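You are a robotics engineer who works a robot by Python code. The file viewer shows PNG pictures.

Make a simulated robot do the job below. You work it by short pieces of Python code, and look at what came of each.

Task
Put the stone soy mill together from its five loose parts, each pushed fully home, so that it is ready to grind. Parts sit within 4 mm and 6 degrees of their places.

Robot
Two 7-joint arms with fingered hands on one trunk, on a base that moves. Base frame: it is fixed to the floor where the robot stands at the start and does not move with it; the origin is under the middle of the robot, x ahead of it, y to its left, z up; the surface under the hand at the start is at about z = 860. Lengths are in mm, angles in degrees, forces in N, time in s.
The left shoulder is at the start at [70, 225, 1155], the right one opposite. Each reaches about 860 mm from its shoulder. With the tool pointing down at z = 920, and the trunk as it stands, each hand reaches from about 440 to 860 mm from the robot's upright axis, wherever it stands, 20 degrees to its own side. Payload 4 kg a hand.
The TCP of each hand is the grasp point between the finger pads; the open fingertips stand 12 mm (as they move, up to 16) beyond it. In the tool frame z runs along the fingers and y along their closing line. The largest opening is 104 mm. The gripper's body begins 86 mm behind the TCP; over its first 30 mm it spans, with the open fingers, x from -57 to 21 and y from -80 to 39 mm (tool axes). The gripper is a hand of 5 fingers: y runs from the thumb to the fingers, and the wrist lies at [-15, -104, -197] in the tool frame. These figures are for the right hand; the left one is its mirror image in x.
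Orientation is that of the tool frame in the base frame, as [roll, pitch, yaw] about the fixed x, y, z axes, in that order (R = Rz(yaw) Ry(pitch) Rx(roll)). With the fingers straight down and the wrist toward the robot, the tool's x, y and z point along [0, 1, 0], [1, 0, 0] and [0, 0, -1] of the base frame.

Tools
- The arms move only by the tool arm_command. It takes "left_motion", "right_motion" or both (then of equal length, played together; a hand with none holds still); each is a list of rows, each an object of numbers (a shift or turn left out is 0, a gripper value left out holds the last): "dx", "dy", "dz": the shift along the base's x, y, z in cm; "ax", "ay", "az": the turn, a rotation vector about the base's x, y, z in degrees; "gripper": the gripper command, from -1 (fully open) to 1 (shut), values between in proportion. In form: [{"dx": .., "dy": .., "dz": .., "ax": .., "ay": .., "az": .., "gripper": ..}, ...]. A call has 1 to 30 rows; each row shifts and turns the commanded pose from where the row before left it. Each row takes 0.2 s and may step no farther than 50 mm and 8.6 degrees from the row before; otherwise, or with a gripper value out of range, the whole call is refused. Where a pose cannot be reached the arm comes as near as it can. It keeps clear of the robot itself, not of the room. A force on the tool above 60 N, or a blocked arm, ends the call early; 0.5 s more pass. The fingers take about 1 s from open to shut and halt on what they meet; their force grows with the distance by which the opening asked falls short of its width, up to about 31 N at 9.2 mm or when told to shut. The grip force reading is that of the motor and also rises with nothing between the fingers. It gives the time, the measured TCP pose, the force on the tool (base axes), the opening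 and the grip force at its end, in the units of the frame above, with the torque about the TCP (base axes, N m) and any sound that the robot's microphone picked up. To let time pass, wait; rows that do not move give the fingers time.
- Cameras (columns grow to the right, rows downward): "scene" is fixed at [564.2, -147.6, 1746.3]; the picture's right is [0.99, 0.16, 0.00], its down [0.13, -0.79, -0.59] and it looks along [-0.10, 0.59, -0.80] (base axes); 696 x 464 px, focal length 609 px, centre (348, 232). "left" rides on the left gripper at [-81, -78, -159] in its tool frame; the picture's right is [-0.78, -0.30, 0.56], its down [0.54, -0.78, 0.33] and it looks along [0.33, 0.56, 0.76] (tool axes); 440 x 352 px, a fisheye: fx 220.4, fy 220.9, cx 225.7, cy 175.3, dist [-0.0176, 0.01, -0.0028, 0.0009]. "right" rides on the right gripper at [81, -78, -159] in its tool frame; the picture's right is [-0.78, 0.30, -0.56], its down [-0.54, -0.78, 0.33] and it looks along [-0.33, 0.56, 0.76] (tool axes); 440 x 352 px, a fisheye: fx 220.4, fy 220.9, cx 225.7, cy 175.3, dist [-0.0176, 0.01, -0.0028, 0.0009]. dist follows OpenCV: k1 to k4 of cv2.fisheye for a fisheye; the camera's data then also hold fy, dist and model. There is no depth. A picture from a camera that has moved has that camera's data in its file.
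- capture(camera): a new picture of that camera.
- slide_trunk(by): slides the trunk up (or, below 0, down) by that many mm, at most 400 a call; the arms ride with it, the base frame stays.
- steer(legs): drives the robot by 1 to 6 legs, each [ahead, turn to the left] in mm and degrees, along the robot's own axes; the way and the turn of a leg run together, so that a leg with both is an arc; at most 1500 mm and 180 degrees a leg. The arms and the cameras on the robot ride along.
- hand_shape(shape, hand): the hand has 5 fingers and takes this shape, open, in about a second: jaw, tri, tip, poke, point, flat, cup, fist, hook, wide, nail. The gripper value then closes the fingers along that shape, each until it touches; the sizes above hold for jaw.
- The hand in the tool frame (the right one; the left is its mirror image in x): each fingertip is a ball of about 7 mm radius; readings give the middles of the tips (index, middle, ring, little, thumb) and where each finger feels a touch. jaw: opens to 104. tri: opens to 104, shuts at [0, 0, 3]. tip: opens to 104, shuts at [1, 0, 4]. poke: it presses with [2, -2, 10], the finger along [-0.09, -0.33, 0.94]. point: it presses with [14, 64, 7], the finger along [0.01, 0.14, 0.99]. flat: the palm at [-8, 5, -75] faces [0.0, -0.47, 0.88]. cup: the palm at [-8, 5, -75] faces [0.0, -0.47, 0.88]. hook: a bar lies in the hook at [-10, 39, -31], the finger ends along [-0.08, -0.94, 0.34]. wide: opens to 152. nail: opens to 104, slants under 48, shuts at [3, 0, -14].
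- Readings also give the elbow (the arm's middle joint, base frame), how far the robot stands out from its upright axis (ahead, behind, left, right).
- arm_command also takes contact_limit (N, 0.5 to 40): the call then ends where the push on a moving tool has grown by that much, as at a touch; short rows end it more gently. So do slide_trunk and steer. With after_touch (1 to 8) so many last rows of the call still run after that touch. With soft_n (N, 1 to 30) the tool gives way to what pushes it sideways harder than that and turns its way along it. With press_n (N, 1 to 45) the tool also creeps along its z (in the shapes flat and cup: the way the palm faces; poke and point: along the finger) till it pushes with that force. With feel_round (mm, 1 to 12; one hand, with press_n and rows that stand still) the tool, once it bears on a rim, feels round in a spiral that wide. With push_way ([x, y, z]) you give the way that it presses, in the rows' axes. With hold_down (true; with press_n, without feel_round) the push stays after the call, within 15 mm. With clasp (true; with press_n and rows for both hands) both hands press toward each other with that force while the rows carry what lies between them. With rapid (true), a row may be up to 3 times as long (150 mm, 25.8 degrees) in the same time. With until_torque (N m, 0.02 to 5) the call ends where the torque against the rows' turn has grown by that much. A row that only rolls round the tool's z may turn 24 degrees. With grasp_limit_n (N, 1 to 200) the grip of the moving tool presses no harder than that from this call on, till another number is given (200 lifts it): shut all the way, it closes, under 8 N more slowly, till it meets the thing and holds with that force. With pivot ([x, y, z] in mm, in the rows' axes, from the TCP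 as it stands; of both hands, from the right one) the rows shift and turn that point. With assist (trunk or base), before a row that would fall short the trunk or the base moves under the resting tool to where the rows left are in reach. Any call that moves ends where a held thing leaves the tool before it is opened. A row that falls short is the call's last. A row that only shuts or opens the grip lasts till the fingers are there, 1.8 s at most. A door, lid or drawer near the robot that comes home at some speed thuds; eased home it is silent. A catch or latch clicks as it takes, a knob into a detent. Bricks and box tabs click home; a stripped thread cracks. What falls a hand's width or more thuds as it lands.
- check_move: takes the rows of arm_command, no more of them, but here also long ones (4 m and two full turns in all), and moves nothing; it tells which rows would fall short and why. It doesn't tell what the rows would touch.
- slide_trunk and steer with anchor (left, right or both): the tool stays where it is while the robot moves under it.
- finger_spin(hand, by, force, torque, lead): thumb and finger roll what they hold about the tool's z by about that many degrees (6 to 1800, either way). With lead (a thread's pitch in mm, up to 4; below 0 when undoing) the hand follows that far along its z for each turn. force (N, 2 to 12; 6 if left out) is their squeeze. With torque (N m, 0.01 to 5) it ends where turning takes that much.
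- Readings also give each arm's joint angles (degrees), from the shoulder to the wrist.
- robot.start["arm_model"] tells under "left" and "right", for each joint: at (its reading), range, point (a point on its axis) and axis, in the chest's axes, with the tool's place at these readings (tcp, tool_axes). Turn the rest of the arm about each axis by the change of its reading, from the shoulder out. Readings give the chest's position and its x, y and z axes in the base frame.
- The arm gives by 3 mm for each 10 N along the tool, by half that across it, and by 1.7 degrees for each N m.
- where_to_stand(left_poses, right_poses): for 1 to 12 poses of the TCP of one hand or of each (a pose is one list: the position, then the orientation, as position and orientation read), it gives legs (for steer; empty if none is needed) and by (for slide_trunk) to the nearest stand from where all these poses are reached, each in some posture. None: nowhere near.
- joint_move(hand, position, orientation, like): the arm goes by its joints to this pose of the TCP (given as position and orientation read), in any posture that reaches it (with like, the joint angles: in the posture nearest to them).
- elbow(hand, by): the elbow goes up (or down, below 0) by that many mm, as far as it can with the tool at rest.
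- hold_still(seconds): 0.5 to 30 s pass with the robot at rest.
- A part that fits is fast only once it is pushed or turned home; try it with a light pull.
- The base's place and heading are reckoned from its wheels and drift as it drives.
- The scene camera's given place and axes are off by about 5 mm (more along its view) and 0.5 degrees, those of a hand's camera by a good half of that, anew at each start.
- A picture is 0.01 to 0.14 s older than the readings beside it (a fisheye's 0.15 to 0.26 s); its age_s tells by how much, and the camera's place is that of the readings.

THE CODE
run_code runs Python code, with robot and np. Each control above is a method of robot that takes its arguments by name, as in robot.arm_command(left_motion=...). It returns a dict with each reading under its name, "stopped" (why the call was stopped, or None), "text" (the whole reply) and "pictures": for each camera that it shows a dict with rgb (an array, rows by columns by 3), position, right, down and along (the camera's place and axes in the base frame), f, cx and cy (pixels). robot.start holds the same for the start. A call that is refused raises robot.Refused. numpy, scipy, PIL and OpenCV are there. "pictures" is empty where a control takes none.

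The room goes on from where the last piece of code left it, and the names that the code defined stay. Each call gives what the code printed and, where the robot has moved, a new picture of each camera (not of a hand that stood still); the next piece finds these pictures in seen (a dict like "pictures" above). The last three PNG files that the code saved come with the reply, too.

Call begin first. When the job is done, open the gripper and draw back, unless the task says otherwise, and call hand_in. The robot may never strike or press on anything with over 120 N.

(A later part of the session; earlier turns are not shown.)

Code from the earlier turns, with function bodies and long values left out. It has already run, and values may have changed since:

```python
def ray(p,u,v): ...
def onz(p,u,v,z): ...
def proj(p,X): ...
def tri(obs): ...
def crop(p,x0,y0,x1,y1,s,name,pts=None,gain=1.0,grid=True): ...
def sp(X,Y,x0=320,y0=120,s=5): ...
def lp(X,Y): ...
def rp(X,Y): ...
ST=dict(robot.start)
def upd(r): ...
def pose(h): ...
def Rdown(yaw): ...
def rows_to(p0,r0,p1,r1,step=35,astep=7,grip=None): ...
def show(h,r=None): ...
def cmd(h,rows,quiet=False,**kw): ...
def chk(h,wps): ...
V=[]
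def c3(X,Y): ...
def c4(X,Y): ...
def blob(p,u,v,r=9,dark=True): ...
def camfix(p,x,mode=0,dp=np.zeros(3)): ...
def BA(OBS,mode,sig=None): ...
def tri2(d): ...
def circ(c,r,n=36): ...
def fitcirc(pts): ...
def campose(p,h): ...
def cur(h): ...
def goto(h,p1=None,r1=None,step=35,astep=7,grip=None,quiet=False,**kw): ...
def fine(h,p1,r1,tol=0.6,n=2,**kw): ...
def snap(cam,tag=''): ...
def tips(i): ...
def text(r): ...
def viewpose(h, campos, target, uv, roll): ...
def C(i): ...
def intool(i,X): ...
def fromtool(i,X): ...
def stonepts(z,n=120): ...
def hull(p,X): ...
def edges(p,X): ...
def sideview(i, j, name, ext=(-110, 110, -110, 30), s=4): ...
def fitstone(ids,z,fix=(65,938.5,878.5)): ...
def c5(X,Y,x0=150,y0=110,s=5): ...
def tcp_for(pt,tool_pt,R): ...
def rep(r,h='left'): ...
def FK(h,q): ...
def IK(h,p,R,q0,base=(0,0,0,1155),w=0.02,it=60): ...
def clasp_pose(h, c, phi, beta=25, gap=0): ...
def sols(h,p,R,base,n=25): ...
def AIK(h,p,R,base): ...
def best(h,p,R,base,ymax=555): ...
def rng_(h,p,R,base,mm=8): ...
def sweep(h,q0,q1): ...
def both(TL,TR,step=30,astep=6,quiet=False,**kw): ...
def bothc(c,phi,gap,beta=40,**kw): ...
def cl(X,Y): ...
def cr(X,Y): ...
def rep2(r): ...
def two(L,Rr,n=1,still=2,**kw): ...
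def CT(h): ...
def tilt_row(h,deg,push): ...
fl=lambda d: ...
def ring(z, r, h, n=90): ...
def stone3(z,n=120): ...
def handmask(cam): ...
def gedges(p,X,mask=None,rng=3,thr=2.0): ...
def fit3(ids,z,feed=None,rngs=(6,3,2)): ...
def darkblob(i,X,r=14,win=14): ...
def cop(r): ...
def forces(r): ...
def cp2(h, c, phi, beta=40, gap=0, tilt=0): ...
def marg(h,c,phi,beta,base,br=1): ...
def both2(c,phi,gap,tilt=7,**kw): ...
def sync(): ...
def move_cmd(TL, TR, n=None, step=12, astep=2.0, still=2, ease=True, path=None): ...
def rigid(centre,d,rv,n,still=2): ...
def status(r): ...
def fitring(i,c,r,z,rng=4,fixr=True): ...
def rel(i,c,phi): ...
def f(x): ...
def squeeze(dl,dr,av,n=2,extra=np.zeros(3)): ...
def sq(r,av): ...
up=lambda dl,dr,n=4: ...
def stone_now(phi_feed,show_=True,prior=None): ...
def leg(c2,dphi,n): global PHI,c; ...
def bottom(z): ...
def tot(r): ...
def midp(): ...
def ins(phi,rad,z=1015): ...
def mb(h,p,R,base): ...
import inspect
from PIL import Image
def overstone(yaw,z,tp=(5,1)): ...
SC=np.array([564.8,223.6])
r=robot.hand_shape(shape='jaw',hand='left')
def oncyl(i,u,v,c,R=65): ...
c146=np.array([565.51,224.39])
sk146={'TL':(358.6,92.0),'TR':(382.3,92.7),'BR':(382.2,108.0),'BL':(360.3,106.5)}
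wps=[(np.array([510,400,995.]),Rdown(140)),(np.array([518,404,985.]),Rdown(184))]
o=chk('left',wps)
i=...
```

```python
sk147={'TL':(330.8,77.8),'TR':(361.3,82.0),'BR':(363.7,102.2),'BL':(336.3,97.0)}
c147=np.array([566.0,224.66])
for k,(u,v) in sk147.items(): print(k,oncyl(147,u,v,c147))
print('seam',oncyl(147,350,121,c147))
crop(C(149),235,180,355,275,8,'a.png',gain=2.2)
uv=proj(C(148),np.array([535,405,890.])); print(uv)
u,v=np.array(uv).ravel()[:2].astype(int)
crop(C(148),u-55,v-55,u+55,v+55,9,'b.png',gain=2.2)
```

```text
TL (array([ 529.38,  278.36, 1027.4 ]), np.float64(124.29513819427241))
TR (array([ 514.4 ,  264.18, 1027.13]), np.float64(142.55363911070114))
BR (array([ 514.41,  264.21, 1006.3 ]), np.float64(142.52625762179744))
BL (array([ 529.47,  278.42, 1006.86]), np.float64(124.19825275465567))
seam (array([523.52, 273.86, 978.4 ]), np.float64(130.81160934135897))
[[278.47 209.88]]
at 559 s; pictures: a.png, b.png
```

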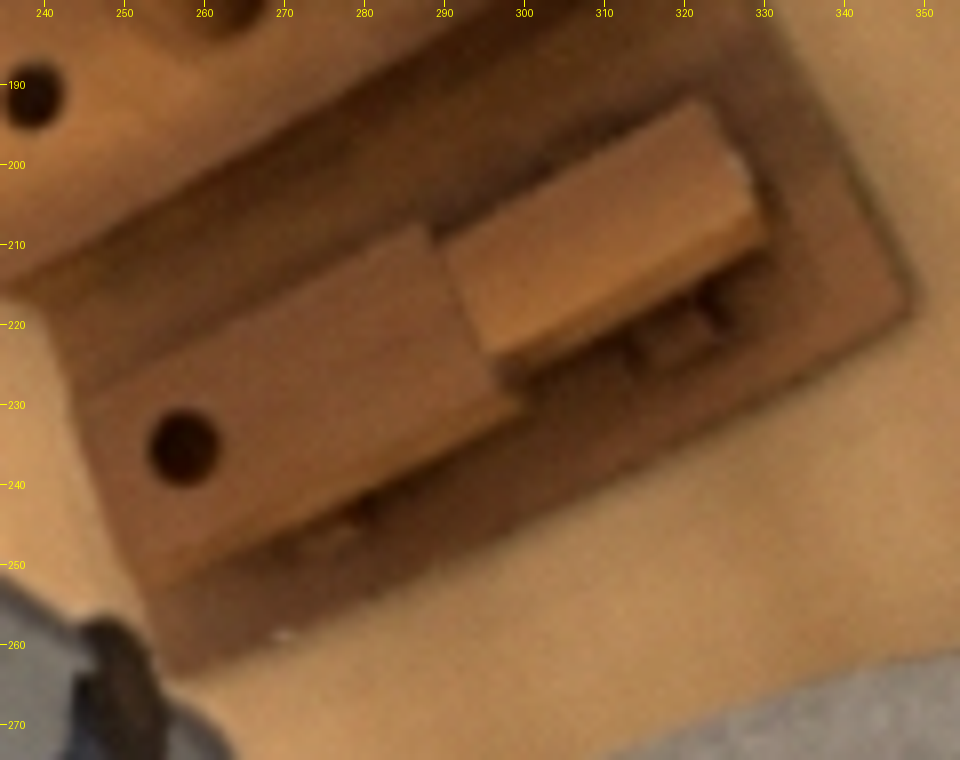

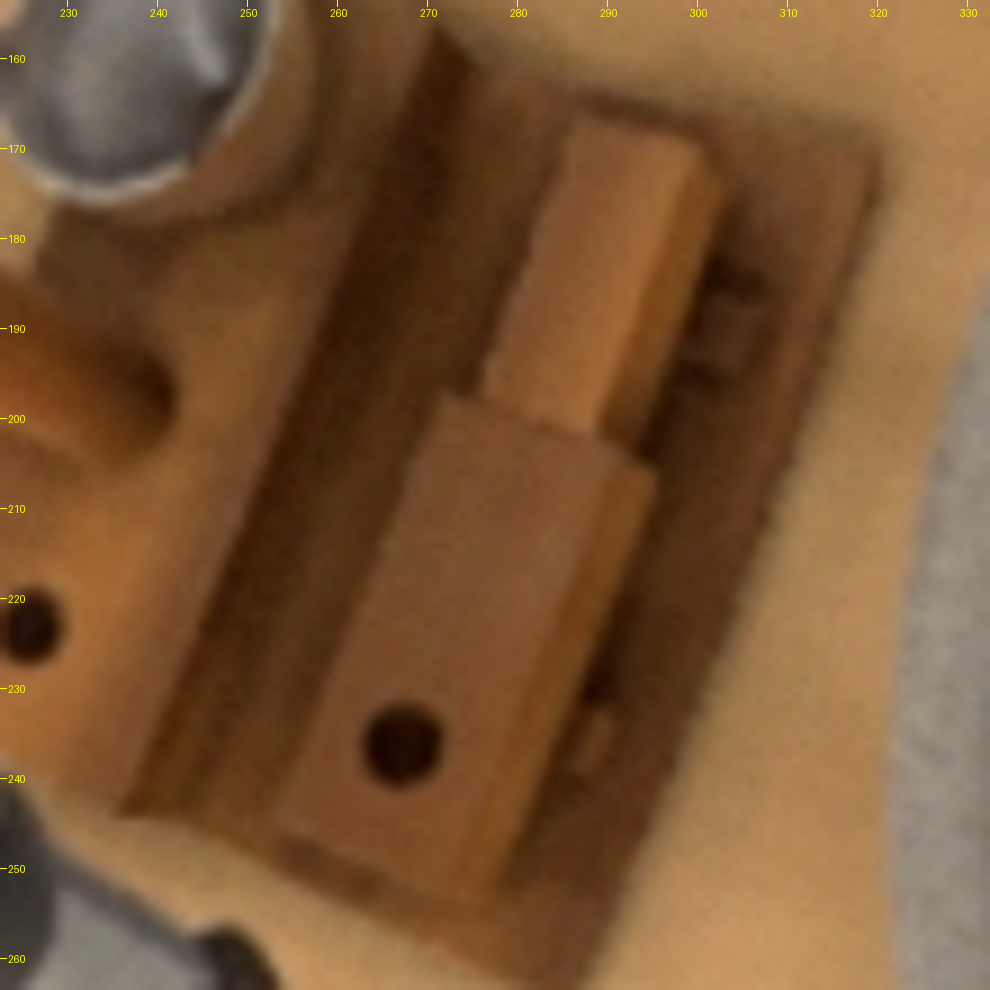

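```python
F={'hole':{146:(302.3,234),147:(266,230.7),148:(267.2,236.3),149:(257.5,235.4)},
'sh+t':{146:(275,211.3),147:(243.7,201.3),148:(271.8,197.3),149:(287.2,207)},
'sh-t':{146:(293,199.5),147:(261.8,190.7),148:(291,203),149:(297,227.5)},
'sh-b':{147:(268.3,193.8),148:(295.7,205.7),149:(300.3,230.5)},
'en+t':{146:(300,251),147:(260.7,249),148:(253,245.3),149:(243.5,229.5)},
'en-t':{146:(319,237.7),147:(281.5,239),148:(273.5,254),149:(251,250.5)},
'en-b':{146:(321.7,239.3),147:(287.3,240.3),148:(277.3,254.5),149:(254.3,253.3)},
'ti+t':{147:(237,171.5),148:(286.7,166),149:(321.3,191.5)},
'ti-t':{147:(249,165.3),148:(299,169.3),149:(329,205)},
'ti-b':{148:(303,173.5),149:(331,210)},
'post':{147:(283,221),148:(288.3,236),149:(275.5,247)},
'post2':{148:(304,190.5),149:(318.5,222)},
'plate':{146:(284,170),147:(265.3,157.7),148:(320.3,169.5),149:(349.3,218)}}
PT={}
for k,d in F.items():
    o=tri2(d); print(k,o); PT[k]=o[0] if isinstance(o,tuple) else o
```

```text
hole (array([498.26, 403.38, 893.88]), [0.2, 0.5, 0.6, 0.2])
sh+t (array([546.88, 420.11, 893.74]), [0.4, 0.7, 0.6, 0.1])
sh-t (array([548.19, 391.72, 892.1 ]), [2.0, 1.5, 0.6, 0.3])
sh-b (array([548.2 , 390.23, 877.23]), [0.7, 1.1, 0.6])
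en+t (array([480.34, 417.96, 891.73]), [1.2, 0.3, 1.7, 1.6])
en-t (array([481.88, 388.15, 890.7 ]), [0.8, 1.7, 2.5, 1.2])
en-b (array([480.36, 386.49, 878.61]), [0.6, 0.7, 1.5, 0.7])
ti+t (array([592.61, 417.01, 893.62]), [0.5, 0.9, 0.5])
ti-t (array([593.69, 398.91, 890.67]), [0.4, 0.7, 0.3])
ti-b (array([592.61, 394.67, 882.52]), [0.2, 0.2])
post (array([507.76, 385.7 , 869.63]), [1.0, 1.0, 0.5])
post2 (array([572.48, 389.67, 872.1 ]), [1.2, 1.2])
plate (array([609.38, 379.62, 862.37]), [0.6, 0.2, 1.1, 0.9])
at 559 s; pictures: none, as the robot has not moved
```

```python
from scipy.spatial.transform import Rotation as Rot
tgt=np.array([515,280,1016.])
for campos in [(400,60,1045),(390,100,1030),(380,130,1025),(360,140,1020)]:
  for uv in [(110,140),(140,150)]:
    for roll in (-25,-10,10):
        p,R=viewpose('right',np.array(campos,float),tgt,uv,roll)
        box=np.array([[x,y,z] for x in(-58,28) for y in (-52,41) for z in (-129,-12)])
        B=p+R.apply(box); wr=p+R.apply([-15,-104,-197])
        d=np.hypot(B[:,0]-SC[0],B[:,1]-SC[1]).min()
        try: m=mb('right',p,R,(21.7,29.1,12.4,1304))
        except Exception as e: m=str(e)
        print(campos,uv,roll,'tcp',p.round(),'wr',wr.round(),'dmin %.0f zmin %.0f'%(d,B[:,2].min()),m)
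```

```text
(400, 60, 1045) (110, 140) -25 tcp [ 573.  149. 1034.] wr [ 448.  -35. 1053.] dmin 47 zmin 994 [ 39.14  39.14 -18.25 -18.25]
(400, 60, 1045) (110, 140) -10 tcp [ 570.  147. 1004.] wr [ 444.  -36. 1031.] dmin 52 zmin 961 [ 41.71  41.71 -19.95 -19.95]
(400, 60, 1045) (110, 140) 10 tcp [555. 150. 968.] wr [ 432.  -33. 1004.] dmin 57 zmin 913 [ 44.22  44.22 -24.31 -24.31]
(400, 60, 1045) (140, 150) -25 tcp [ 558.  174. 1047.] wr [ 458.  -23. 1079.] dmin 40 zmin 1004 [ 38.53  38.53 -16.26 -16.26]
(400, 60, 1045) (140, 150) -10 tcp [ 559.  171. 1024.] wr [ 460.  -27. 1055.] dmin 36 zmin 986 [ 41.8   41.8  -18.19 -18.19]
(400, 60, 1045) (140, 150) 10 tcp [552. 170. 993.] wr [ 455.  -28. 1023.] dmin 37 zmin 945 [ 45.47  45.47 -21.4  -21.4 ]
(390, 100, 1030) (110, 140) -25 tcp [ 573.  167. 1027.] wr [ 425.   -0. 1035.] dmin 28 zmin 985 [ 41.12  41.12 -22.84 -22.84]
(390, 100, 1030) (110, 140) -10 tcp [570. 166. 998.] wr [ 422.    0. 1013.] dmin 34 zmin 951 [ 44.17  44.17 -24.64 -24.64]
(390, 100, 1030) (110, 140) 10 tcp [557. 173. 961.] wr [411.   6. 986.] dmin 37 zmin 903 [ 46.18  47.64 -28.83 -28.83]
(390, 100, 1030) (140, 150) -25 tcp [ 561.  193. 1041.] wr [ 436.    9. 1061.] dmin 30 zmin 996 [ 40.1   40.1  -19.71 -19.71]
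(390, 100, 1030) (140, 150) -10 tcp [ 562.  191. 1018.] wr [ 439.    6. 1037.] dmin 21 zmin 978 [ 43.6   43.6  -23.01 -23.01]
(390, 100, 1030) (140, 150) 10 tcp [556. 192. 987.] wr [ 434.    6. 1005.] dmin 18 zmin 937 [ 47.83  47.99 -25.91 -25.91]
(380, 130, 1025) (110, 140) -25 tcp [ 570.  173. 1025.] wr [ 402.   26. 1029.] dmin 21 zmin 983 [ 41.3   41.3  -25.59 -25.59]
(380, 130, 1025) (110, 140) -10 tcp [568. 174. 996.] wr [ 400.   27. 1007.] dmin 27 zmin 948 [ 44.6   44.6  -27.46 -27.46]
(380, 130, 1025) (110, 140) 10 tcp [556. 182. 959.] wr [390.  34. 979.] dmin 30 zmin 901 [ 44.89  47.61 -31.5  -31.5 ]
(380, 130, 1025) (140, 150) -25 tcp [ 561.  201. 1039.] wr [ 414.   34. 1055.] dmin 29 zmin 994 [ 40.08  40.08 -22.63 -22.63]
(380, 130, 1025) (140, 150) -10 tcp [ 562.  198. 1016.] wr [ 416.   30. 1031.] dmin 18 zmin 976 [ 43.55  43.55 -25.31 -25.31]
(380, 130, 1025) (140, 150) 10 tcp [557. 201. 986.] wr [412.  32. 999.] dmin 11 zmin 935 [ 48.32  48.32 -28.62 -28.62]
(360, 140, 1020) (110, 140) -25 tcp [ 554.  163. 1024.] wr [ 371.   34. 1022.] dmin 36 zmin 981 [ 38.96  38.96 -27.31 -27.31]
(360, 140, 1020) (110, 140) -10 tcp [552. 164. 995.] wr [ 369.   36. 1000.] dmin 39 zmin 946 [ 42.55  42.55 -28.41 -28.41]
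(360, 140, 1020) (110, 140) 10 tcp [542. 175. 958.] wr [361.  45. 973.] dmin 41 zmin 898 [ 43.86  47.2  -28.38 -28.38]
(360, 140, 1020) (140, 150) -25 tcp [ 547.  192. 1039.] wr [ 383.   40. 1049.] dmin 37 zmin 992 [ 37.25  37.25 -25.4  -25.4 ]
(360, 140, 1020) (140, 150) -10 tcp [ 549.  189. 1016.] wr [ 386.   37. 1025.] dmin 29 zmin 974 [ 40.8   40.8  -26.89 -26.89]
(360, 140, 1020) (140, 150) 10 tcp [544. 193. 985.] wr [382.  40. 993.] dmin 25 zmin 933 [ 46.    46.   -30.67 -30.67]
at 559 s; pictures: none, as the robot has not moved
```

```python
res=[]
g=np.array([[x,y,z] for x in np.linspace(-58,28,4) for y in np.linspace(-52,41,4) for z in np.linspace(-129,-12,4)])
for bear in (205,215,225,235):
  for dist in (200,230,260,290):
    for h in (1020,1035):
      campos=np.array([tgt[0]+dist*np.cos(np.radians(bear)),tgt[1]+dist*np.sin(np.radians(bear)),h])
      for uv in [(60,150),(80,110),(110,140),(140,70)]:
        for roll in (-50,-25,0,25):
            p,R=viewpose('right',campos,tgt,uv,roll)
            B=p+R.apply(g); wr=p+R.apply([-15,-104,-197])
            d=np.hypot(B[:,0]-SC[0],B[:,1]-SC[1])
            clear=np.minimum(np.hypot(np.maximum(d-65,0),np.maximum(B[:,2]-1038,0)),np.hypot(np.maximum(d-105,0),np.maximum(B[:,2]-952,0))).min()
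            if clear<30 or B[:,2].min()<965 or B[:,2].max()>1110: continue
            res.append((dist,bear,h,uv,roll,clear,p,R,wr))
res.sort(key=lambda x:(x[0],-x[5]))
print(len(res))
for x in res[:24]:
    m=mb('right',x[6],x[7],(21.7,29.1,12.4,1304))
    print(x[:5],'clear %.0f'%x[5],x[6].round(),x[8].round(),m)
```

```text
0
at 559 s; pictures: none, as the robot has not moved
```

```python
res=[]
for bear in (195,205,215,225,235,245):
  for dist in (200,230,260,290,320):
    for h in (1020,1040):
      campos=np.array([tgt[0]+dist*np.cos(np.radians(bear)),tgt[1]+dist*np.sin(np.radians(bear)),h])
      for uv in [(60,150),(80,110),(110,140),(140,70),(200,60)]:
        for roll in (-90,-70,-50,-25,0,25,50):
            p,R=viewpose('right',campos,tgt,uv,roll)
            B=p+R.apply(g); wr=p+R.apply([-15,-104,-197])
            d=np.hypot(B[:,0]-SC[0],B[:,1]-SC[1])
            clear=np.minimum(np.hypot(np.maximum(d-65,0),np.maximum(B[:,2]-1038,0)),np.hypot(np.maximum(d-105,0),np.maximum(B[:,2]-952,0))).min()
            if clear<25 or B[:,2].min()<900 or B[:,2].max()>1150: continue
            res.append((dist,bear,h,uv,roll,clear,p,R,wr,B[:,2].min(),B[:,2].max()))
res.sort(key=lambda x:(x[0],-x[5]))
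print(len(res))
for x in res[:40]:
    m=mb('right',x[6],x[7],(21.7,29.1,12.4,1304))
    print(x[:5],'clear %.0f'%x[5],x[6].round(),x[8].round(),round(x[9]),round(x[10]),m)
```

```text
287
(200, 195, 1040, (60, 150), -50) clear 45 [ 491.  133. 1055.] [ 269.  136. 1038.] 1010 1147 [ 28.28  28.28 -47.73 -47.73]
(200, 195, 1020, (60, 150), -50) clear 44 [ 489.  132. 1049.] [ 269.  136. 1010.] 1002 1129 [ 28.57  28.57 -50.34 -50.34]
(200, 195, 1020, (80, 110), -50) clear 39 [ 488.  131. 1048.] [ 265.  140. 1037.] 1000 1150 [ 27.8  27.8 -47.8 -47.8]
(200, 205, 1020, (60, 150), -50) clear 32 [ 515.  130. 1049.] [ 298.   96. 1010.] 1002 1129 [ 36.73  36.73 -31.28 -31.28]
(200, 205, 1040, (60, 150), -50) clear 32 [ 517.  131. 1055.] [ 297.   96. 1038.] 1010 1147 [ 36.69  36.69 -31.8  -31.8 ]
(200, 195, 1040, (80, 110), -25) clear 30 [483. 129. 994.] [ 264.  139. 1033.] 955 1109 [ 26.51  26.51 -51.43 -51.43]
(200, 205, 1020, (80, 110), -50) clear 28 [ 515.  128. 1048.] [ 294.   98. 1037.] 1000 1150 [ 36.33  36.33 -31.85 -31.85]
(230, 195, 1040, (60, 150), -50) clear 70 [ 462.  125. 1057.] [ 240.  128. 1037.] 1012 1148 [ 28.62  28.62 -32.45 -32.45]
(230, 195, 1020, (60, 150), -50) clear 66 [ 460.  125. 1049.] [ 240.  129. 1010.] 1002 1129 [ 29.04  29.04 -31.86 -31.86]
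(230, 205, 1040, (60, 150), -50) clear 59 [ 490.  118. 1057.] [ 270.   83. 1037.] 1012 1148 [ 32.7   32.7  -26.01 -26.01]
(230, 205, 1020, (60, 150), -50) clear 58 [ 488.  117. 1049.] [ 271.   83. 1010.] 1002 1129 [ 37.    37.   -25.55 -25.55]
(230, 195, 1040, (80, 110), -25) clear 56 [455. 121. 996.] [ 235.  132. 1032.] 956 1110 [ 26.37  26.37 -32.55 -32.55]
(230, 195, 1040, (60, 150), -25) clear 49 [456. 123. 997.] [ 234.  139. 1006.] 942 1103 [ 24.77  24.77 -32.94 -32.94]
(230, 215, 1040, (60, 150), -50) clear 47 [ 518.  116. 1057.] [ 308.   43. 1037.] 1012 1148 [ 30.56  30.56 -21.83 -21.83]
(230, 195, 1020, (80, 110), -25) clear 47 [458. 122. 988.] [ 236.  132. 1005.] 943 1095 [ 27.31  27.31 -32.04 -32.04]
(230, 215, 1020, (60, 150), -50) clear 46 [ 517.  115. 1049.] [ 309.   44. 1010.] 1002 1129 [ 34.91  34.91 -21.58 -21.58]
(230, 205, 1040, (80, 110), -25) clear 44 [483. 113. 996.] [ 265.   85. 1032.] 956 1110 [ 33.34  33.34 -25.85 -25.85]
(230, 195, 1020, (60, 150), -25) clear 41 [459. 124. 989.] [237. 140. 979.] 929 1087 [ 24.72  24.72 -32.95 -32.95]
(230, 195, 1040, (110, 140), -25) clear 39 [ 476.  153. 1031.] [ 255.  121. 1048.] 990 1139 [ 31.65  31.65 -32.64 -32.64]
(230, 205, 1040, (60, 150), -25) clear 38 [484. 115. 997.] [ 262.   92. 1006.] 942 1103 [ 33.81  33.81 -26.09 -26.09]
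(230, 195, 1020, (110, 140), -25) clear 37 [ 476.  153. 1024.] [ 255.  121. 1022.] 981 1124 [ 32.24  32.24 -31.87 -31.87]
(230, 195, 1040, (140, 70), -25) clear 37 [459. 130. 990.] [ 250.  128. 1071.] 960 1124 [ 26.09  26.09 -44.63 -44.63]
(230, 205, 1020, (80, 110), -25) clear 37 [486. 115. 988.] [ 266.   86. 1005.] 943 1095 [ 36.25  36.25 -25.48 -25.48]
(230, 195, 1020, (140, 70), -25) clear 36 [462. 131. 982.] [ 248.  127. 1046.] 948 1110 [ 28.35  28.35 -47.   -47.  ]
(230, 225, 1020, (60, 150), -50) clear 35 [ 545.  118. 1049.] [ 353.   11. 1010.] 1002 1129 [ 36.02  36.02 -19.56 -19.56]
(230, 225, 1040, (60, 150), -50) clear 35 [ 547.  119. 1057.] [ 352.   11. 1037.] 1012 1148 [ 31.68  31.68 -22.82 -22.82]
(230, 215, 1040, (80, 110), -25) clear 31 [513. 110. 996.] [ 303.   45. 1032.] 956 1110 [ 30.89  30.89 -21.47 -21.47]
(230, 195, 1040, (110, 140), 0) clear 31 [469. 159. 983.] [ 250.  128. 1011.] 932 1096 [ 30.27  30.27 -32.22 -32.22]
(230, 205, 1020, (60, 150), -25) clear 29 [487. 116. 989.] [265.  94. 979.] 929 1087 [ 33.84  33.84 -26.28 -26.28]
(230, 205, 1020, (110, 140), -25) clear 28 [ 498.  148. 1024.] [ 286.   78. 1022.] 981 1124 [ 35.6   35.6  -26.25 -26.25]
(230, 205, 1040, (110, 140), -25) clear 28 [ 498.  148. 1031.] [ 287.   79. 1048.] 990 1139 [ 31.75  31.75 -26.89 -26.89]
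(230, 215, 1040, (60, 150), -25) clear 27 [513. 112. 997.] [ 299.   51. 1006.] 942 1103 [ 35.63  35.63 -21.52 -21.52]
(230, 195, 1020, (110, 140), 0) clear 27 [473. 160. 976.] [252. 128. 986.] 921 1082 [ 30.14  30.14 -32.15 -32.15]
(230, 195, 1040, (200, 60), -25) clear 27 [460. 143. 977.] [ 272.  133. 1096.] 953 1122 [ 25.15  25.15 -38.81 -38.81]
(260, 195, 1040, (60, 150), -50) clear 95 [ 433.  117. 1059.] [ 211.  121. 1036.] 1013 1148 [ 29.06  29.06 -30.   -30.  ]
(260, 195, 1020, (60, 150), -50) clear 87 [ 431.  117. 1049.] [ 211.  121. 1010.] 1002 1129 [ 29.24  29.24 -29.4  -29.4 ]
(260, 205, 1040, (60, 150), -50) clear 86 [ 462.  105. 1059.] [ 243.   70. 1036.] 1013 1148 [ 29.12  29.12 -22.6  -22.6 ]
(260, 195, 1040, (80, 110), -25) clear 80 [427. 114. 998.] [ 206.  124. 1031.] 957 1111 [ 25.94  25.94 -30.16 -30.16]
(260, 205, 1020, (60, 150), -50) clear 77 [ 461.  105. 1049.] [ 244.   70. 1010.] 1002 1129 [ 33.36  33.36 -22.15 -22.15]
(260, 195, 1040, (60, 150), -25) clear 77 [428. 115. 999.] [ 205.  131. 1005.] 943 1104 [ 25.37  25.37 -30.63 -30.63]
at 559 s; pictures: none, as the robot has not moved
```

```python
bear,dist=223.3,245
campos=np.array([tgt[0]+dist*np.cos(np.radians(bear)),tgt[1]+dist*np.sin(np.radians(bear)),1018])
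pv,Rv=viewpose('right',campos,tgt,(70,150),-45)
B=pv+Rv.apply(g); d=np.hypot(B[:,0]-SC[0],B[:,1]-SC[1])
print(campos,pv,Rv.as_euler('xyz',degrees=True),d.min(),B[:,2].min(),B[:,2].max(), pv+Rv.apply([-15,-104,-197]))
wps=[(pv+[-10,-110,80],Rv),(pv+[0,-50,0],Rv),(pv,Rv)]
o=chk('right',wps)
```

```text
[ 336.7   111.97 1018.  ] [ 529.76  114.45 1045.2 ] [108.47   2.62 115.16] 93.63820511167414 998.4500615575839 1127.5171713782524 [ 337.89    5.94 1009.68]
right hand would fall short: row 1, 2, 3, 4 (row 1: joint 4 at its end (1 is at the shoulder); short by 75.0 mm and 30.0 degrees; another posture of the arm reaches the last pose; with assist the robot looks for a place from which the rows are in reach)
right fingertips at the last pose, as now bent (base frame): [[476.0, 95.0, 1058.0], [483.0, 81.0, 1057.0], [483.0, 65.0, 1057.0], [485.0, 53.0, 1059.0], [510.0, 127.0, 1067.0]]
at 559 s; pictures: scene
```

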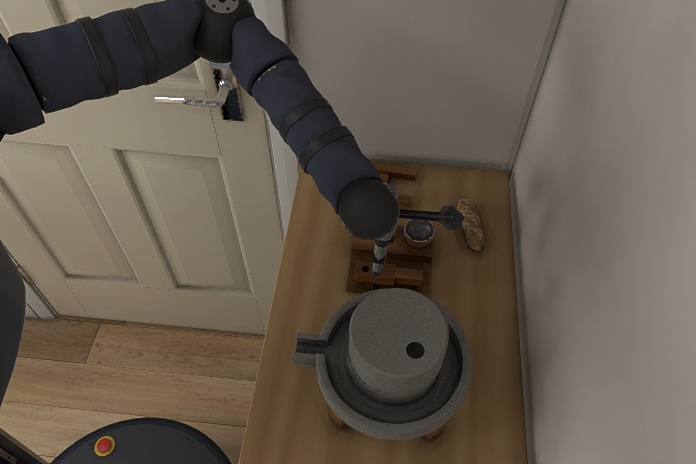

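```python
base=(21.7,29.1,12.4,1304)
for p in (np.array([520,-150,1180.]),np.array([530,-100,1120.]),pv):
    o=AIK('right',p,Rv,base)
    print(p,type(o), mb('right',p,Rv,base))
    try: print(np.array(o).shape)
    except Exception as e: print(e)
print(o if len(str(o))<3000 else str(o)[:3000])
```

```text
[ 520. -150. 1180.] <class 'tuple'> [4.79 4.79 4.79 4.79]
setting an array element with a sequence. The requested array has an inhomogeneous shape after 1 dimensions. The detected shape was (3,) + inhomogeneous part.
[ 530. -100. 1120.] <class 'tuple'> [12.2  12.2  -3.97 -3.97]
setting an array element with a sequence. The requested array has an inhomogeneous shape after 1 dimensions. The detected shape was (3,) + inhomogeneous part.
[ 529.76  114.45 1045.2 ] <class 'tuple'> [ 33.74  33.74 -18.1  -18.1 ]
setting an array element with a sequence. The requested array has an inhomogeneous shape after 1 dimensions. The detected shape was (3,) + inhomogeneous part.
(array([[[  -8.88,    5.07,  -29.51, ..., -120.05,  -17.88,  113.24],
        [ -10.75,    1.56,  -26.37, ..., -131.22,  -14.44,  122.07],
        [ -12.42,   -2.06,  -23.35, ..., -147.76,  -11.69,  136.28],
        ...,
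        [  -2.  ,   14.9 ,  -39.81, ..., -101.69,  -29.74,  102.09],
        [  -4.52,   11.76,  -36.2 , ..., -106.33,  -25.65,  104.29],
        [  -6.81,    8.48,  -32.78, ..., -112.19,  -21.67,  107.75]],

       [[  -8.88,    5.07,  -29.51, ...,   59.95,   17.88,  -66.76],
        [ -10.75,    1.56,  -26.37, ...,   48.78,   14.44,  -57.93],
        [ -12.42,   -2.06,  -23.35, ...,   32.24,   11.69,  -43.72],
        ...,
        [  -2.  ,   14.9 ,  -39.81, ...,   78.31,   29.74,  -77.91],
        [  -4.52,   11.76,  -36.2 , ...,   73.67,   25.65,  -75.71],
        [  -6.81,    8.48,  -32.78, ...,   67.81,   21.67,  -72.25]],

       [[ 171.12,  174.93,  150.49, ..., -120.05,  -17.88,  113.24],
        [ 169.25,  178.44,  153.63, ..., -131.22,  -14.44,  122.07],
        [ 167.58, -177.94,  156.65, ..., -147.76,  -11.69,  136.28],
        ...,
        [ 178.  ,  165.1 ,  140.19, ..., -101.69,  -29.74,  102.09],
        [ 175.48,  168.24,  143.8 , ..., -106.33,  -25.65,  104.29],
        [ 173.19,  171.52,  147.22, ..., -112.19,  -21.67,  107.75]],

       [[ 171.12,  174.93,  150.49, ...,   59.95,   17.88,  -66.76],
        [ 169.25,  178.44,  153.63, ...,   48.78,   14.44,  -57.93],
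        [ 167.58, -177.94,  156.65, ...,   32.24,   11.69,  -43.72],
        ...,
        [ 178.  ,  165.1 ,  140.19, ...,   78.31,   29.74,  -77.91],
        [ 175.48,  168.24,  143.8 , ...,   73.67,   25.65,  -75.71],
        [ 173.19,  171.52,  147.22, ...,   67.81,   21.67,  -72.25]]], shape=(4, 72, 7)), array([[  28.07,   24.56,   16.24,   -7.  ,   -7.17,    9.66,    5.79,    1.88,   -2.07,   -6.03,  -10.01,  -13.99,  -17.96,  -21.91,  -25.82,
         -29.66,  -33.4 ,  -37.01,  -40.41,  -43.5 ,  -46.15,  -48.15,  -49.29,  -49.39,  -48.43,  -46.57,  -44.02,  -41.  ,  -37.65,  -34.07,
         -30.35,  -26.52,  -23.15,  -26.71,  -30.  ,  -32.9 ,  -29.94,  -27.08,  -24.28,  -21.51,  -18.73,  -15.94,  -13.1 ,  -10.19,   -7.19,
          -4.08,   -1.5 ,    1.02,    3.77,    6.74,    9.89,   13.2 ,   16.66,   20.23,   23.92,   27.7 ,   31.55,   33.74,   33.74,   33.74,
          33.74,   33.74,   33.74,   33.74,   33.74,   33.74,   33.74,   33.74,   33.74,   33.74,   33.74,   31.48],
       [  28.07,   24.56,   20.94,   17.25,   13.49,    9.66,    5.79,    1.88,   -2.07,   -6.03,  -10.01,  -13.99,  -17.96,  -21.91,  -25.82,
         -29.66,  -33.4 ,  -37.01,  -40.41,  -43.5 ,  -46.15,  -48.15,  -49.29,  -49.39,  -48.43,  -46.57,  -44.02,  -41.  ,  -37.65,  -34.07,
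         -30.35,  -26.52,  -23.15,  -26.71,  -30.  ,  -32.9 ,  -29.94,  -27.08,  -24.28,  -21.51,  -18.73,  -15.94,  -13.1 ,  -10.19,   -7.19,
          -4.08,   -1.5 ,    1.02,    3.77,    6.74,    9.89,   13.2 ,   16.66,   20.23,   23.92,   27.7 ,   31.55,   33.74,   33.74,   33.74,
at 559 s; pictures: none, as the robot has not moved
```

```python
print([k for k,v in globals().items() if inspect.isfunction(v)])
pst=np.array([520,-140,1040.])
for p in (pst,np.array([525,0,1045.]),pv):
    o=AIK('right',p,Rv,base)
    Q,M=o[0],o[1]
    print(p,mb('right',p,Rv,base))
    for b in (0,1):
        for k in (58,62,66,70):
            print('  ',b,k,Q[b,k].round(),round(M[b,k]), np.array(o[2][k]).round() if np.ndim(o[2])==2 else '')
print(rng_('right') if callable(rng_) else rng_)
```

```text
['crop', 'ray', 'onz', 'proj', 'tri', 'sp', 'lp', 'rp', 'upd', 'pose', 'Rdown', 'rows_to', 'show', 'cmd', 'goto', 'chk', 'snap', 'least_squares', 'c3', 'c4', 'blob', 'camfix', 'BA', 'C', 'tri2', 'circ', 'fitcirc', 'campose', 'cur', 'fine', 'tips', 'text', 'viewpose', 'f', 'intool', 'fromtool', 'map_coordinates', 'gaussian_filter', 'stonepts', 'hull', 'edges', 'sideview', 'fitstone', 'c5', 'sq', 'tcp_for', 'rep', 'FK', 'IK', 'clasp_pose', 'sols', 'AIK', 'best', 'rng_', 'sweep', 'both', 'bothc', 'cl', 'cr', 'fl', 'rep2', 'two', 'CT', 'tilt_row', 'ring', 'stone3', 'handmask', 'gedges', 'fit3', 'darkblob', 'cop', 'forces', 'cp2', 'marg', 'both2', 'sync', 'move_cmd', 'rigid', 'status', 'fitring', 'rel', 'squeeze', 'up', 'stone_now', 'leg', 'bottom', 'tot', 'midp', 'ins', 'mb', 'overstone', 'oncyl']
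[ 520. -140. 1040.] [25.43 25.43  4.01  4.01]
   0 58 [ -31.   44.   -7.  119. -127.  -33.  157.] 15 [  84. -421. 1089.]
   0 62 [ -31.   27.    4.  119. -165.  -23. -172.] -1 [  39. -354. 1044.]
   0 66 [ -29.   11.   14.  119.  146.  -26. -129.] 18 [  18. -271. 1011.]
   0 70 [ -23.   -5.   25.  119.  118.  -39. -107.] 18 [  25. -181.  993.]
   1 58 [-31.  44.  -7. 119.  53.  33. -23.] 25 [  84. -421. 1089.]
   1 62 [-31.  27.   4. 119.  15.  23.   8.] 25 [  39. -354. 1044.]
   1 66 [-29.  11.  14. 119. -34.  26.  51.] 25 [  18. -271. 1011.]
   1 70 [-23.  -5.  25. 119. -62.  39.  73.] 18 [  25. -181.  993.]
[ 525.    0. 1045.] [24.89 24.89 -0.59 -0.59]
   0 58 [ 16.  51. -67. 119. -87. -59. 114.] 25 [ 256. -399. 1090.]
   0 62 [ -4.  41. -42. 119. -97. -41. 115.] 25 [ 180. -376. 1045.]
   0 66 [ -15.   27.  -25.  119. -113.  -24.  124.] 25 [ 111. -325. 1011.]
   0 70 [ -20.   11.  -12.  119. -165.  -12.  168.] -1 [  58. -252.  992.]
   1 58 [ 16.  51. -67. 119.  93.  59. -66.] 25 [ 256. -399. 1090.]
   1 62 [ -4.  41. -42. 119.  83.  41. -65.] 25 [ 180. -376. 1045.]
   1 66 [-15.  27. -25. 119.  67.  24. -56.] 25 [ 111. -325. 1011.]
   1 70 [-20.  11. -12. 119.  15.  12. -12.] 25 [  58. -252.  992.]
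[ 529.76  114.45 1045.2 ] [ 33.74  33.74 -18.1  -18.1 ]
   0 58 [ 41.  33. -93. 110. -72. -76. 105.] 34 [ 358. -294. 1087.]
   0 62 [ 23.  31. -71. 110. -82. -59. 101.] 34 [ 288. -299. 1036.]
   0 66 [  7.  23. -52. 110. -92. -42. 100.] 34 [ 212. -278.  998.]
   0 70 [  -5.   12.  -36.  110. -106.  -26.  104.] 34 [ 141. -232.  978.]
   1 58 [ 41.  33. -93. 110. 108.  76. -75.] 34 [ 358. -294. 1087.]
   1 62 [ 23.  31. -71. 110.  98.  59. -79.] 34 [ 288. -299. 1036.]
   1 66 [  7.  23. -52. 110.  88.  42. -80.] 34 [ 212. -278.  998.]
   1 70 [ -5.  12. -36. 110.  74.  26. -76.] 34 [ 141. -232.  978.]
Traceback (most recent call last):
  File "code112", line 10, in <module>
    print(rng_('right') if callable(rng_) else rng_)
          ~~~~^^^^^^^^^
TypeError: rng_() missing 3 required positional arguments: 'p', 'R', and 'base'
at 559 s; pictures: none, as the robot has not moved
```

```python
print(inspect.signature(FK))
q0=np.array(ST['right_joint angles'])
pst=np.array([515,-70,1045.])
o=AIK('right',pst,Rv,base); 
for k in (56,58,60,62): print(k,o[0][1,k].round(),round(o[1][1,k]),o[2][k].round())
q1=o[0][1,59]
try:
    out=FK('right',q0); print(out)
except Exception as e: print('ERR',e)
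```

```text
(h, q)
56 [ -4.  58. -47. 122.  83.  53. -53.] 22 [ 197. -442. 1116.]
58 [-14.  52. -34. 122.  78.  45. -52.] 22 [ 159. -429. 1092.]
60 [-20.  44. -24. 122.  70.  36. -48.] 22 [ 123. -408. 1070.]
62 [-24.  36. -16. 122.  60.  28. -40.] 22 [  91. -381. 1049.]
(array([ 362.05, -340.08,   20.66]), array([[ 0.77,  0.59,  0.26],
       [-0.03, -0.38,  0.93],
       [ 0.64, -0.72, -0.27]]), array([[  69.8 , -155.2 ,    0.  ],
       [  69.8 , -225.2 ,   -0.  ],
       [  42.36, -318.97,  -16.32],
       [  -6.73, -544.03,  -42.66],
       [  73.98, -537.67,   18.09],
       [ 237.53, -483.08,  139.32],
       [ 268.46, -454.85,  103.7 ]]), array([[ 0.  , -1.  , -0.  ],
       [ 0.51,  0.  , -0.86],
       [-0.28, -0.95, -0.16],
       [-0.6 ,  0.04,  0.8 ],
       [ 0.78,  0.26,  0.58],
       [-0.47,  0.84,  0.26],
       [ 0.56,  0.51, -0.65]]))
at 559 s; pictures: none, as the robot has not moved
```

```python
cp_=np.array(ST['chest position']); ca=np.array(ST['chest axes']).T
for t in np.linspace(0,1,9):
    q=q0+(q1-q0)*t
    o=FK('right',q)
    print(round(t,2),(cp_+ca@o[0]).round(),'wr',(cp_+ca@o[2][5]).round(),'el',(cp_+ca@o[2][3]).round())
```

```text
0.0 [ 452. -224. 1326.] wr [ 361. -390. 1445.] el [ 136. -502. 1263.]
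0.12 [ 430. -153. 1324.] wr [ 405. -349. 1428.] el [ 168. -504. 1300.]
0.25 [ 411.  -94. 1328.] wr [ 444. -307. 1390.] el [ 211. -498. 1313.]
0.38 [ 407.  -51. 1337.] wr [ 470. -266. 1333.] el [ 253. -486. 1300.]
0.5 [ 425.  -26. 1339.] wr [ 478. -231. 1265.] el [ 281. -471. 1263.]
0.62 [ 465.  -18. 1318.] wr [ 466. -204. 1194.] el [ 286. -457. 1212.]
0.75 [ 508.  -24. 1260.] wr [ 435. -185. 1124.] el [ 265. -443. 1157.]
0.88 [ 534.  -41. 1165.] wr [ 388. -176. 1062.] el [ 215. -430. 1110.]
1.0 [ 519.  -69. 1048.] wr [ 327. -177. 1012.] el [ 144. -418. 1083.]
at 559 s; pictures: none, as the robot has not moved
```

```python
r=robot.joint_move(hand='right',position=[float(x) for x in pst],orientation=[float(x) for x in Rv.as_euler('xyz',degrees=True)],like=[float(x) for x in q1]); upd(r)
print(r['stopped'],r['right_position'],r['right_orientation'],r['right_joint angles'])
o=chk('right',[(pv+[0,-15,0],Rv)])
if 'every row' in o['text']:
    goto('right',pv+[0,-15,0],Rv,step=25)
i=snap('right')
Image.fromarray(np.clip(V[i]['rgb']*1.2,0,255).astype(np.uint8)).resize((1320,1056),Image.BICUBIC).save('r.png')
```

```text
Traceback (most recent call last):
  File "code115", line 1, in <module>
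    r=robot.joint_move(hand='right',position=[float(x) for x in pst],orientation=[float(x) for x in Rv.as_euler('xyz',degrees=True)],like=[float(x) for x in q1]); upd(r)
Refused: it found no way there; nothing moved
at 559 s; pictures: scene
```

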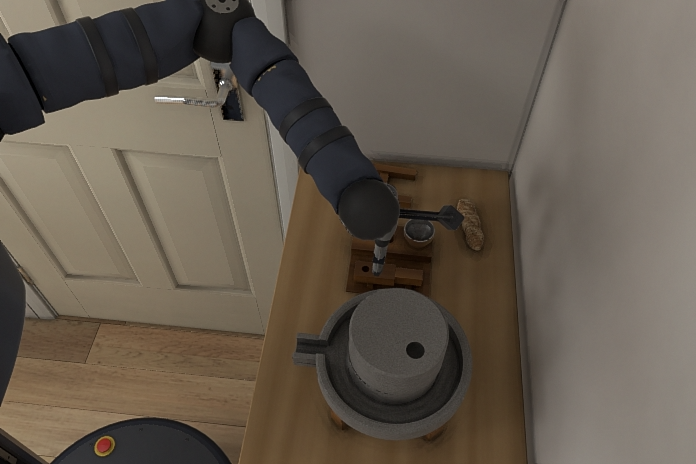

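```python
def jm(h,q):
    cp_=np.array(ST['chest position']); ca=np.array(ST['chest axes']).T
    o=FK(h,q); p=cp_+ca@o[0]; R=Rot.from_matrix(ca@o[1])
    r=robot.joint_move(hand=h,position=[float(x) for x in p],orientation=[float(x) for x in R.as_euler('xyz',degrees=True)],like=[float(x) for x in q]); upd(r)
    print(r['stopped'],r[h+'_position'],r[h+'_orientation'],r[h+'_joint angles'])
    return r
o=FK('right',q0); print(Rot.from_matrix(ca@o[1]).as_euler('xyz',degrees=True))
jm('right',q0+(q1-q0)*0.55)
jm('right',q1)
o=chk('right',[(pv+[0,-15,0],Rv)])
if 'every row' in o['text']:
    goto('right',pv+[0,-15,0],Rv,step=25)
i=snap('right')
Image.fromarray(np.clip(V[i]['rgb']*1.2,0,255).astype(np.uint8)).resize((1320,1056),Image.BICUBIC).save('r.png')
```

```text
[-110.69  -40.01   10.22]
Traceback (most recent call last):
  File "code116", line 8, in <module>
    jm('right',q0+(q1-q0)*0.55)
    ~~^^^^^^^^^^^^^^^^^^^^^^^^^
  File "code116", line 4, in jm
    r=robot.joint_move(hand=h,position=[float(x) for x in p],orientation=[float(x) for x in R.as_euler('xyz',degrees=True)],like=[float(x) for x in q]); upd(r)
Refused: it found no way there; nothing moved
at 559 s; pictures: scene
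```

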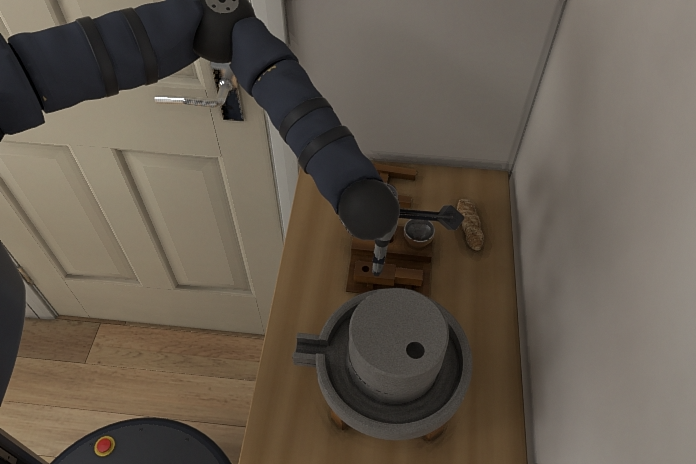

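```python
def fkw(h,q):
    cp_=np.array(ST['chest position']); ca=np.array(ST['chest axes']).T
    o=FK(h,q); return cp_+ca@o[0], Rot.from_matrix(ca@o[1])
wps=[]
for t in np.linspace(0.125,1,8):
    q=q0+(q1-q0)*t; q[3]-=22*np.sin(np.pi*t)**0.5
    wps.append(fkw('right',q)); print(wps[-1][0].round(),wps[-1][1].as_euler('xyz',degrees=True).round())
o=chk('right',wps+[(pv+[0,-15,0],Rv)])
```

```text
[ 498. -220. 1354.] [-89. -25.  -3.]
[ 524. -177. 1358.] [-74.  -7.  -3.]
[ 553. -137. 1347.] [-58.  13.  -0.]
[ 583. -110. 1315.] [-38.  35.   9.]
[ 609.  -96. 1257.] [-2. 54. 35.]
[ 617.  -94. 1175.] [55. 55. 82.]
[ 593.  -95. 1081.] [ 93.  34. 108.]
[ 519.  -69. 1048.] [108.   3. 115.]
every row is in reach
right fingertips at the last pose, as now bent (base frame): [[476.0, 80.0, 1058.0], [483.0, 66.0, 1057.0], [483.0, 50.0, 1057.0], [485.0, 38.0, 1059.0], [510.0, 112.0, 1067.0]]
at 559 s; pictures: scene
```

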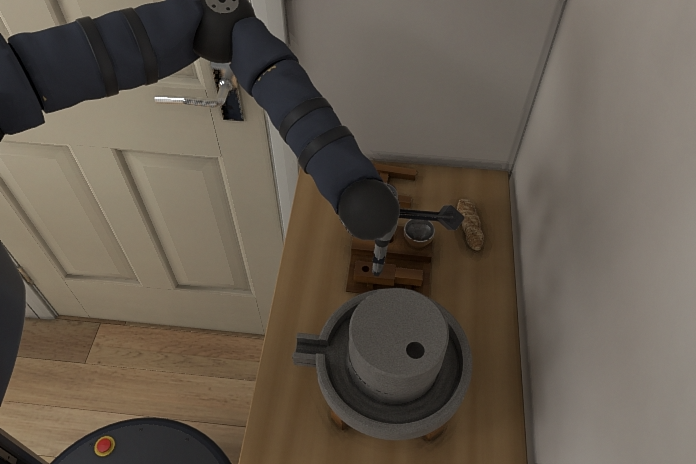

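```python
i=snap('right')
im=Image.fromarray(V[i]['rgb']).resize((1100,880),Image.BICUBIC); im.save('r.png')
print(V[i]['position'],V[i]['along'],V[i]['right'])
```

```text
view 150 right 
[ 453.4 -345.4 1478. ] [ 0.16  0.55 -0.82] [-0.42 -0.71 -0.56]
at 559 s; pictures: scene, r.png
```

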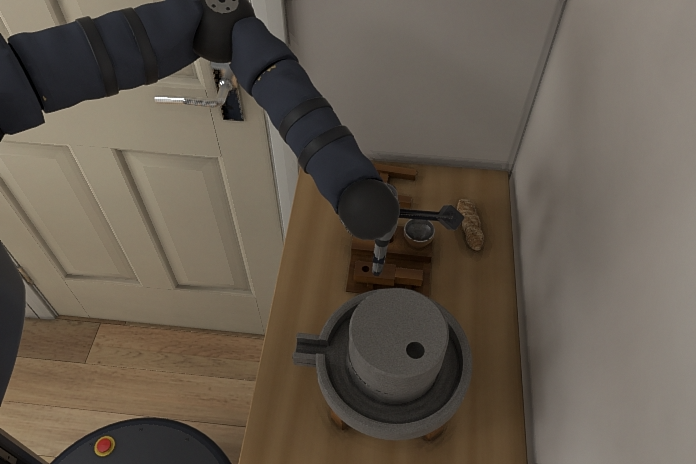

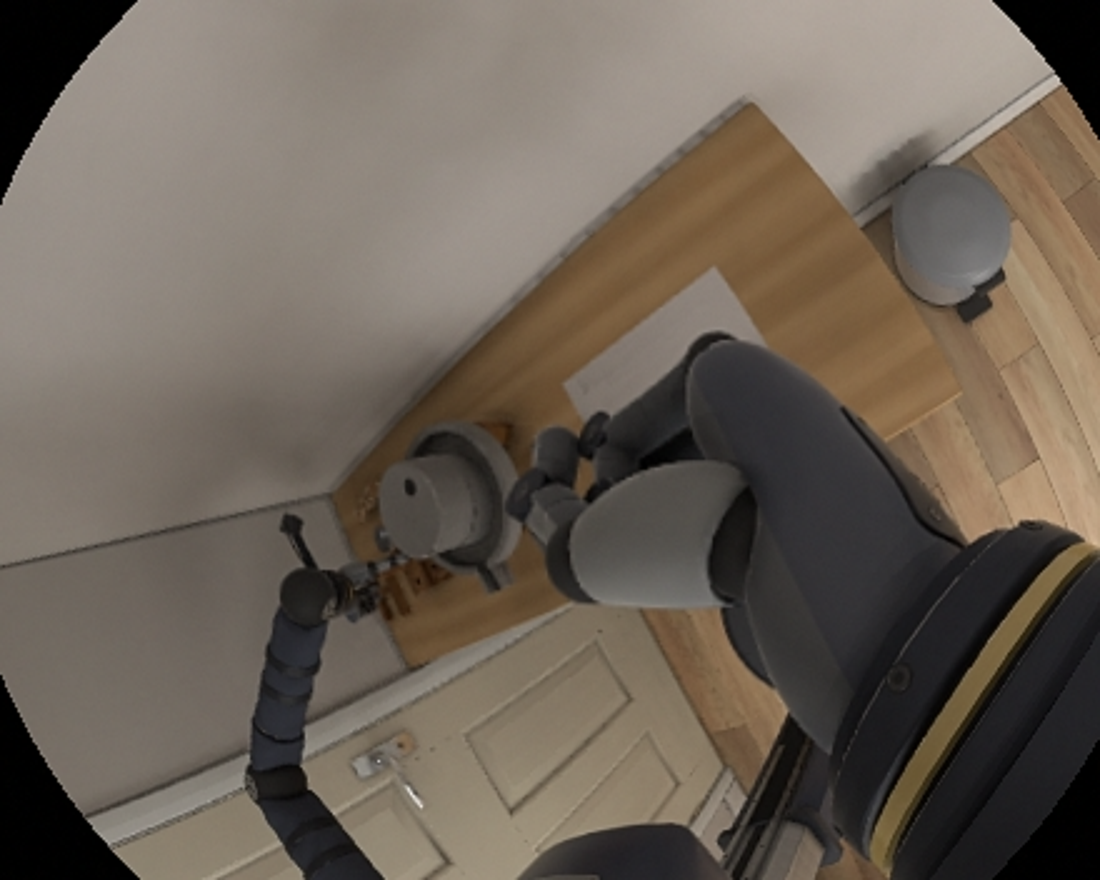

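```python
ok=True
for p,R in wps+[(pv+[0,-15,0],Rv)]:
    r=goto('right',p,R,step=35,astep=7,quiet=True)
    print(r['right_position'],r['right_joint angles'],r['stopped'])
    if r['stopped'] or np.linalg.norm(np.array(r['right_position'])-p)>12: ok=False; break
i=snap('right')
Image.fromarray(np.clip(V[i]['rgb']*1.2,0,255).astype(np.uint8)).resize((1320,1056),Image.BICUBIC).save('r.png')
```

```text
[496.8, -220.8, 1353.8] [117.0, 101.1, -87.6, 109.8, -43.9, 76.1, -72.0] None
[525.5, -177.8, 1356.0] [111.6, 93.6, -93.8, 104.6, -27.0, 69.7, -69.2] None
[550.7, -136.5, 1346.6] [103.7, 86.9, -99.3, 102.4, -5.7, 63.5, -69.5] None
[580.6, -111.5, 1313.2] [92.5, 80.2, -103.9, 100.8, 18.9, 61.6, -74.1] None
[607.2, -96.9, 1257.2] [79.6, 74.0, -105.2, 100.9, 43.0, 63.4, -74.3] None
[618.2, -94.4, 1171.4] [68.5, 68.5, -108.6, 102.5, 65.3, 68.9, -72.1] None
[590.0, -98.8, 1080.0] [56.4, 65.3, -109.7, 107.7, 83.6, 74.5, -64.3] None
[520.2, -69.0, 1049.2] [47.6, 64.2, -108.5, 122.0, 97.1, 79.3, -53.6] None
[529.8, 97.8, 1041.3] [48.1, 34.8, -103.1, 111.8, 110.1, 82.3, -71.8] None
view 151 right
at 572 s; pictures: scene, right, r.png
```

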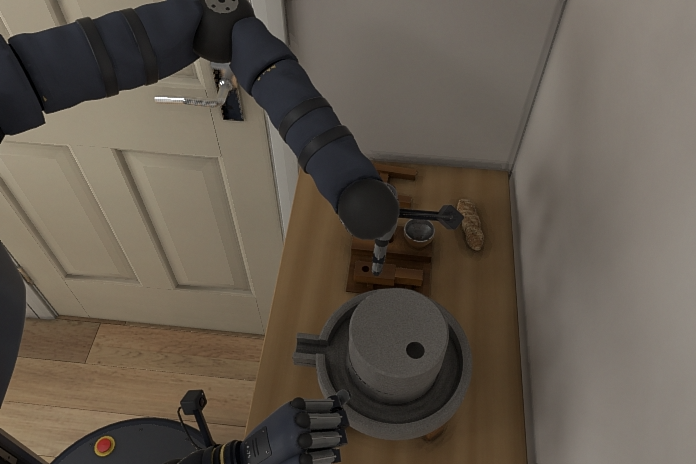

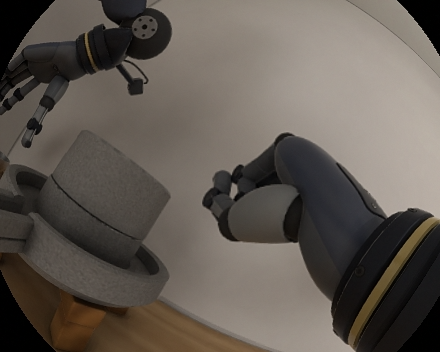

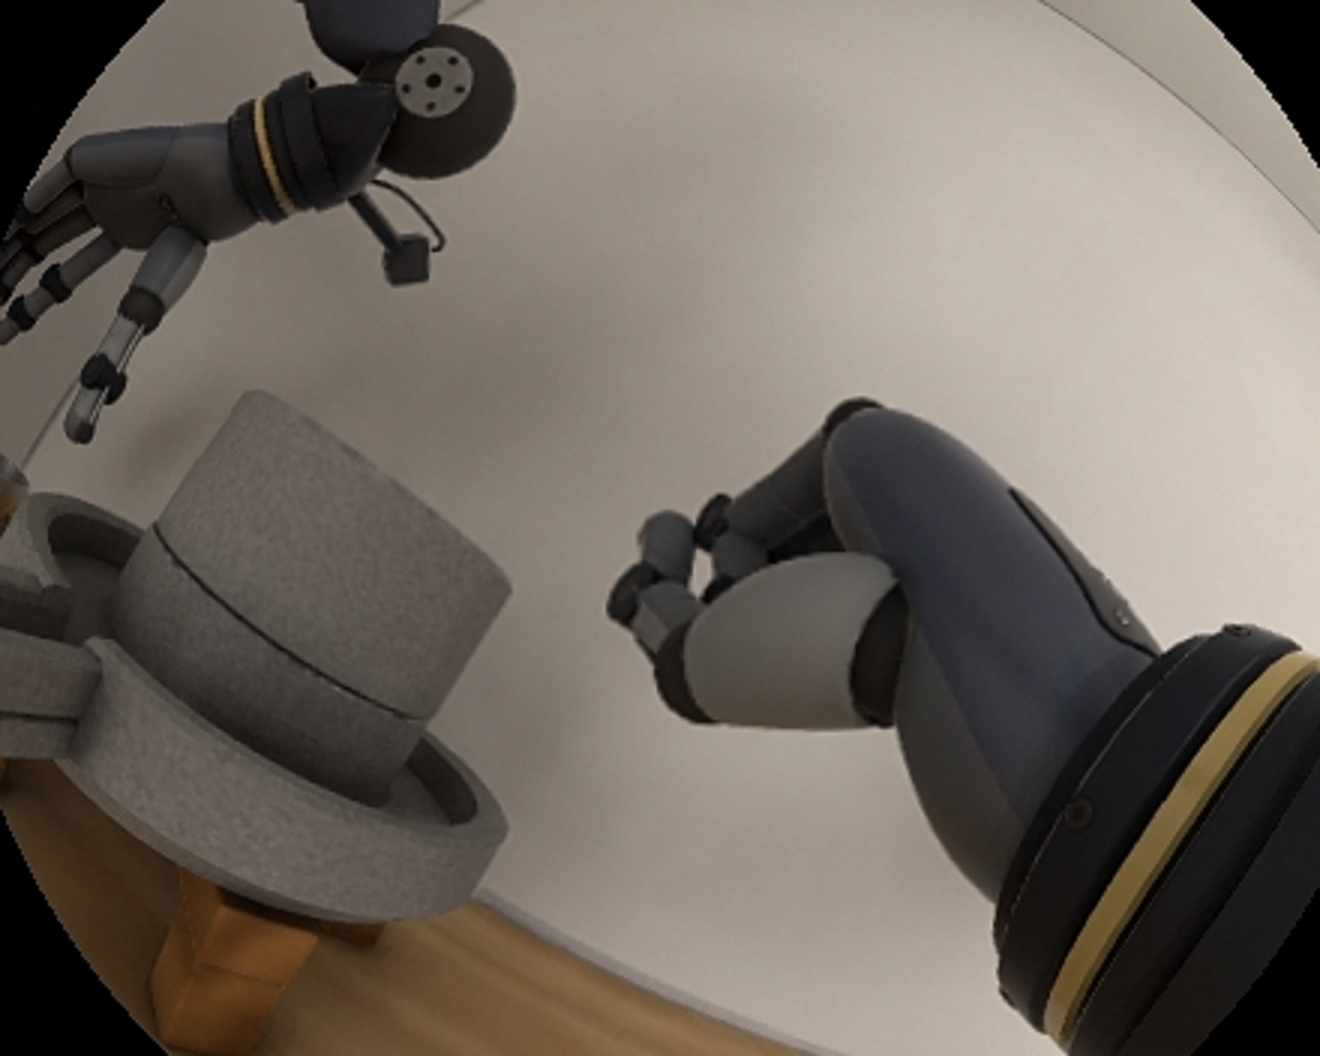

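```python
pl,Rl=cur('left')
print(proj(C(151),pl+Rl.apply([15,-104,-197])), pl+Rl.apply([15,-104,-197]))
ARMc=np.array([521.5,404.7]); 
r=cmd('left',[{'gripper':-0.5},{'gripper':0.0},{},{}],grasp_limit_n=200)
print(r['left_fingertips'])
r=goto('left',np.array([*ARMc,930.]),Rdown(182.3),step=12,contact_limit=3)
i=snap('left'); j=snap('right')
Image.fromarray(np.clip(V[j]['rgb']*1.2,0,255).astype(np.uint8)).crop((0,0,260,260)).resize((1040,1040),Image.BICUBIC).save('r.png')
crop(C(i),170,90,370,290,5,'a.png',gain=1.8)
```

```text
[[144.69  31.9 ]] [ 510.56  300.04 1180.96]
left t 574.3 p [517.2, 405.6, 983.9] o [180.0, -0.3, -176.2] F [0.3, -0.3, 0.5] T [-0.03, 0.0, -0.02] gap 52.2 gf 0.1 elb [286.2, 492.3, 1274.2] stop None
[[-6.9, 32.4, 3.6], [11.7, 32.9, 4.2], [27.5, 34.3, 0.0], [43.6, 36.0, -12.5], [0.0, -34.0, 2.9]]
left t 576.8 p [518.6, 403.9, 929.6] o [-179.6, -0.5, -177.2] F [0.0, 0.4, 0.0] T [0.0, 0.0, 0.01] gap 52.3 gf 0.1 elb [292.6, 482.7, 1251.5] stop None
   cam-derived [520.21 405.36 928.56] [-179.68   -0.27 -177.16]
view 152 left 
view 153 right
at 578 s; pictures: scene, left, r.png, a.png
```

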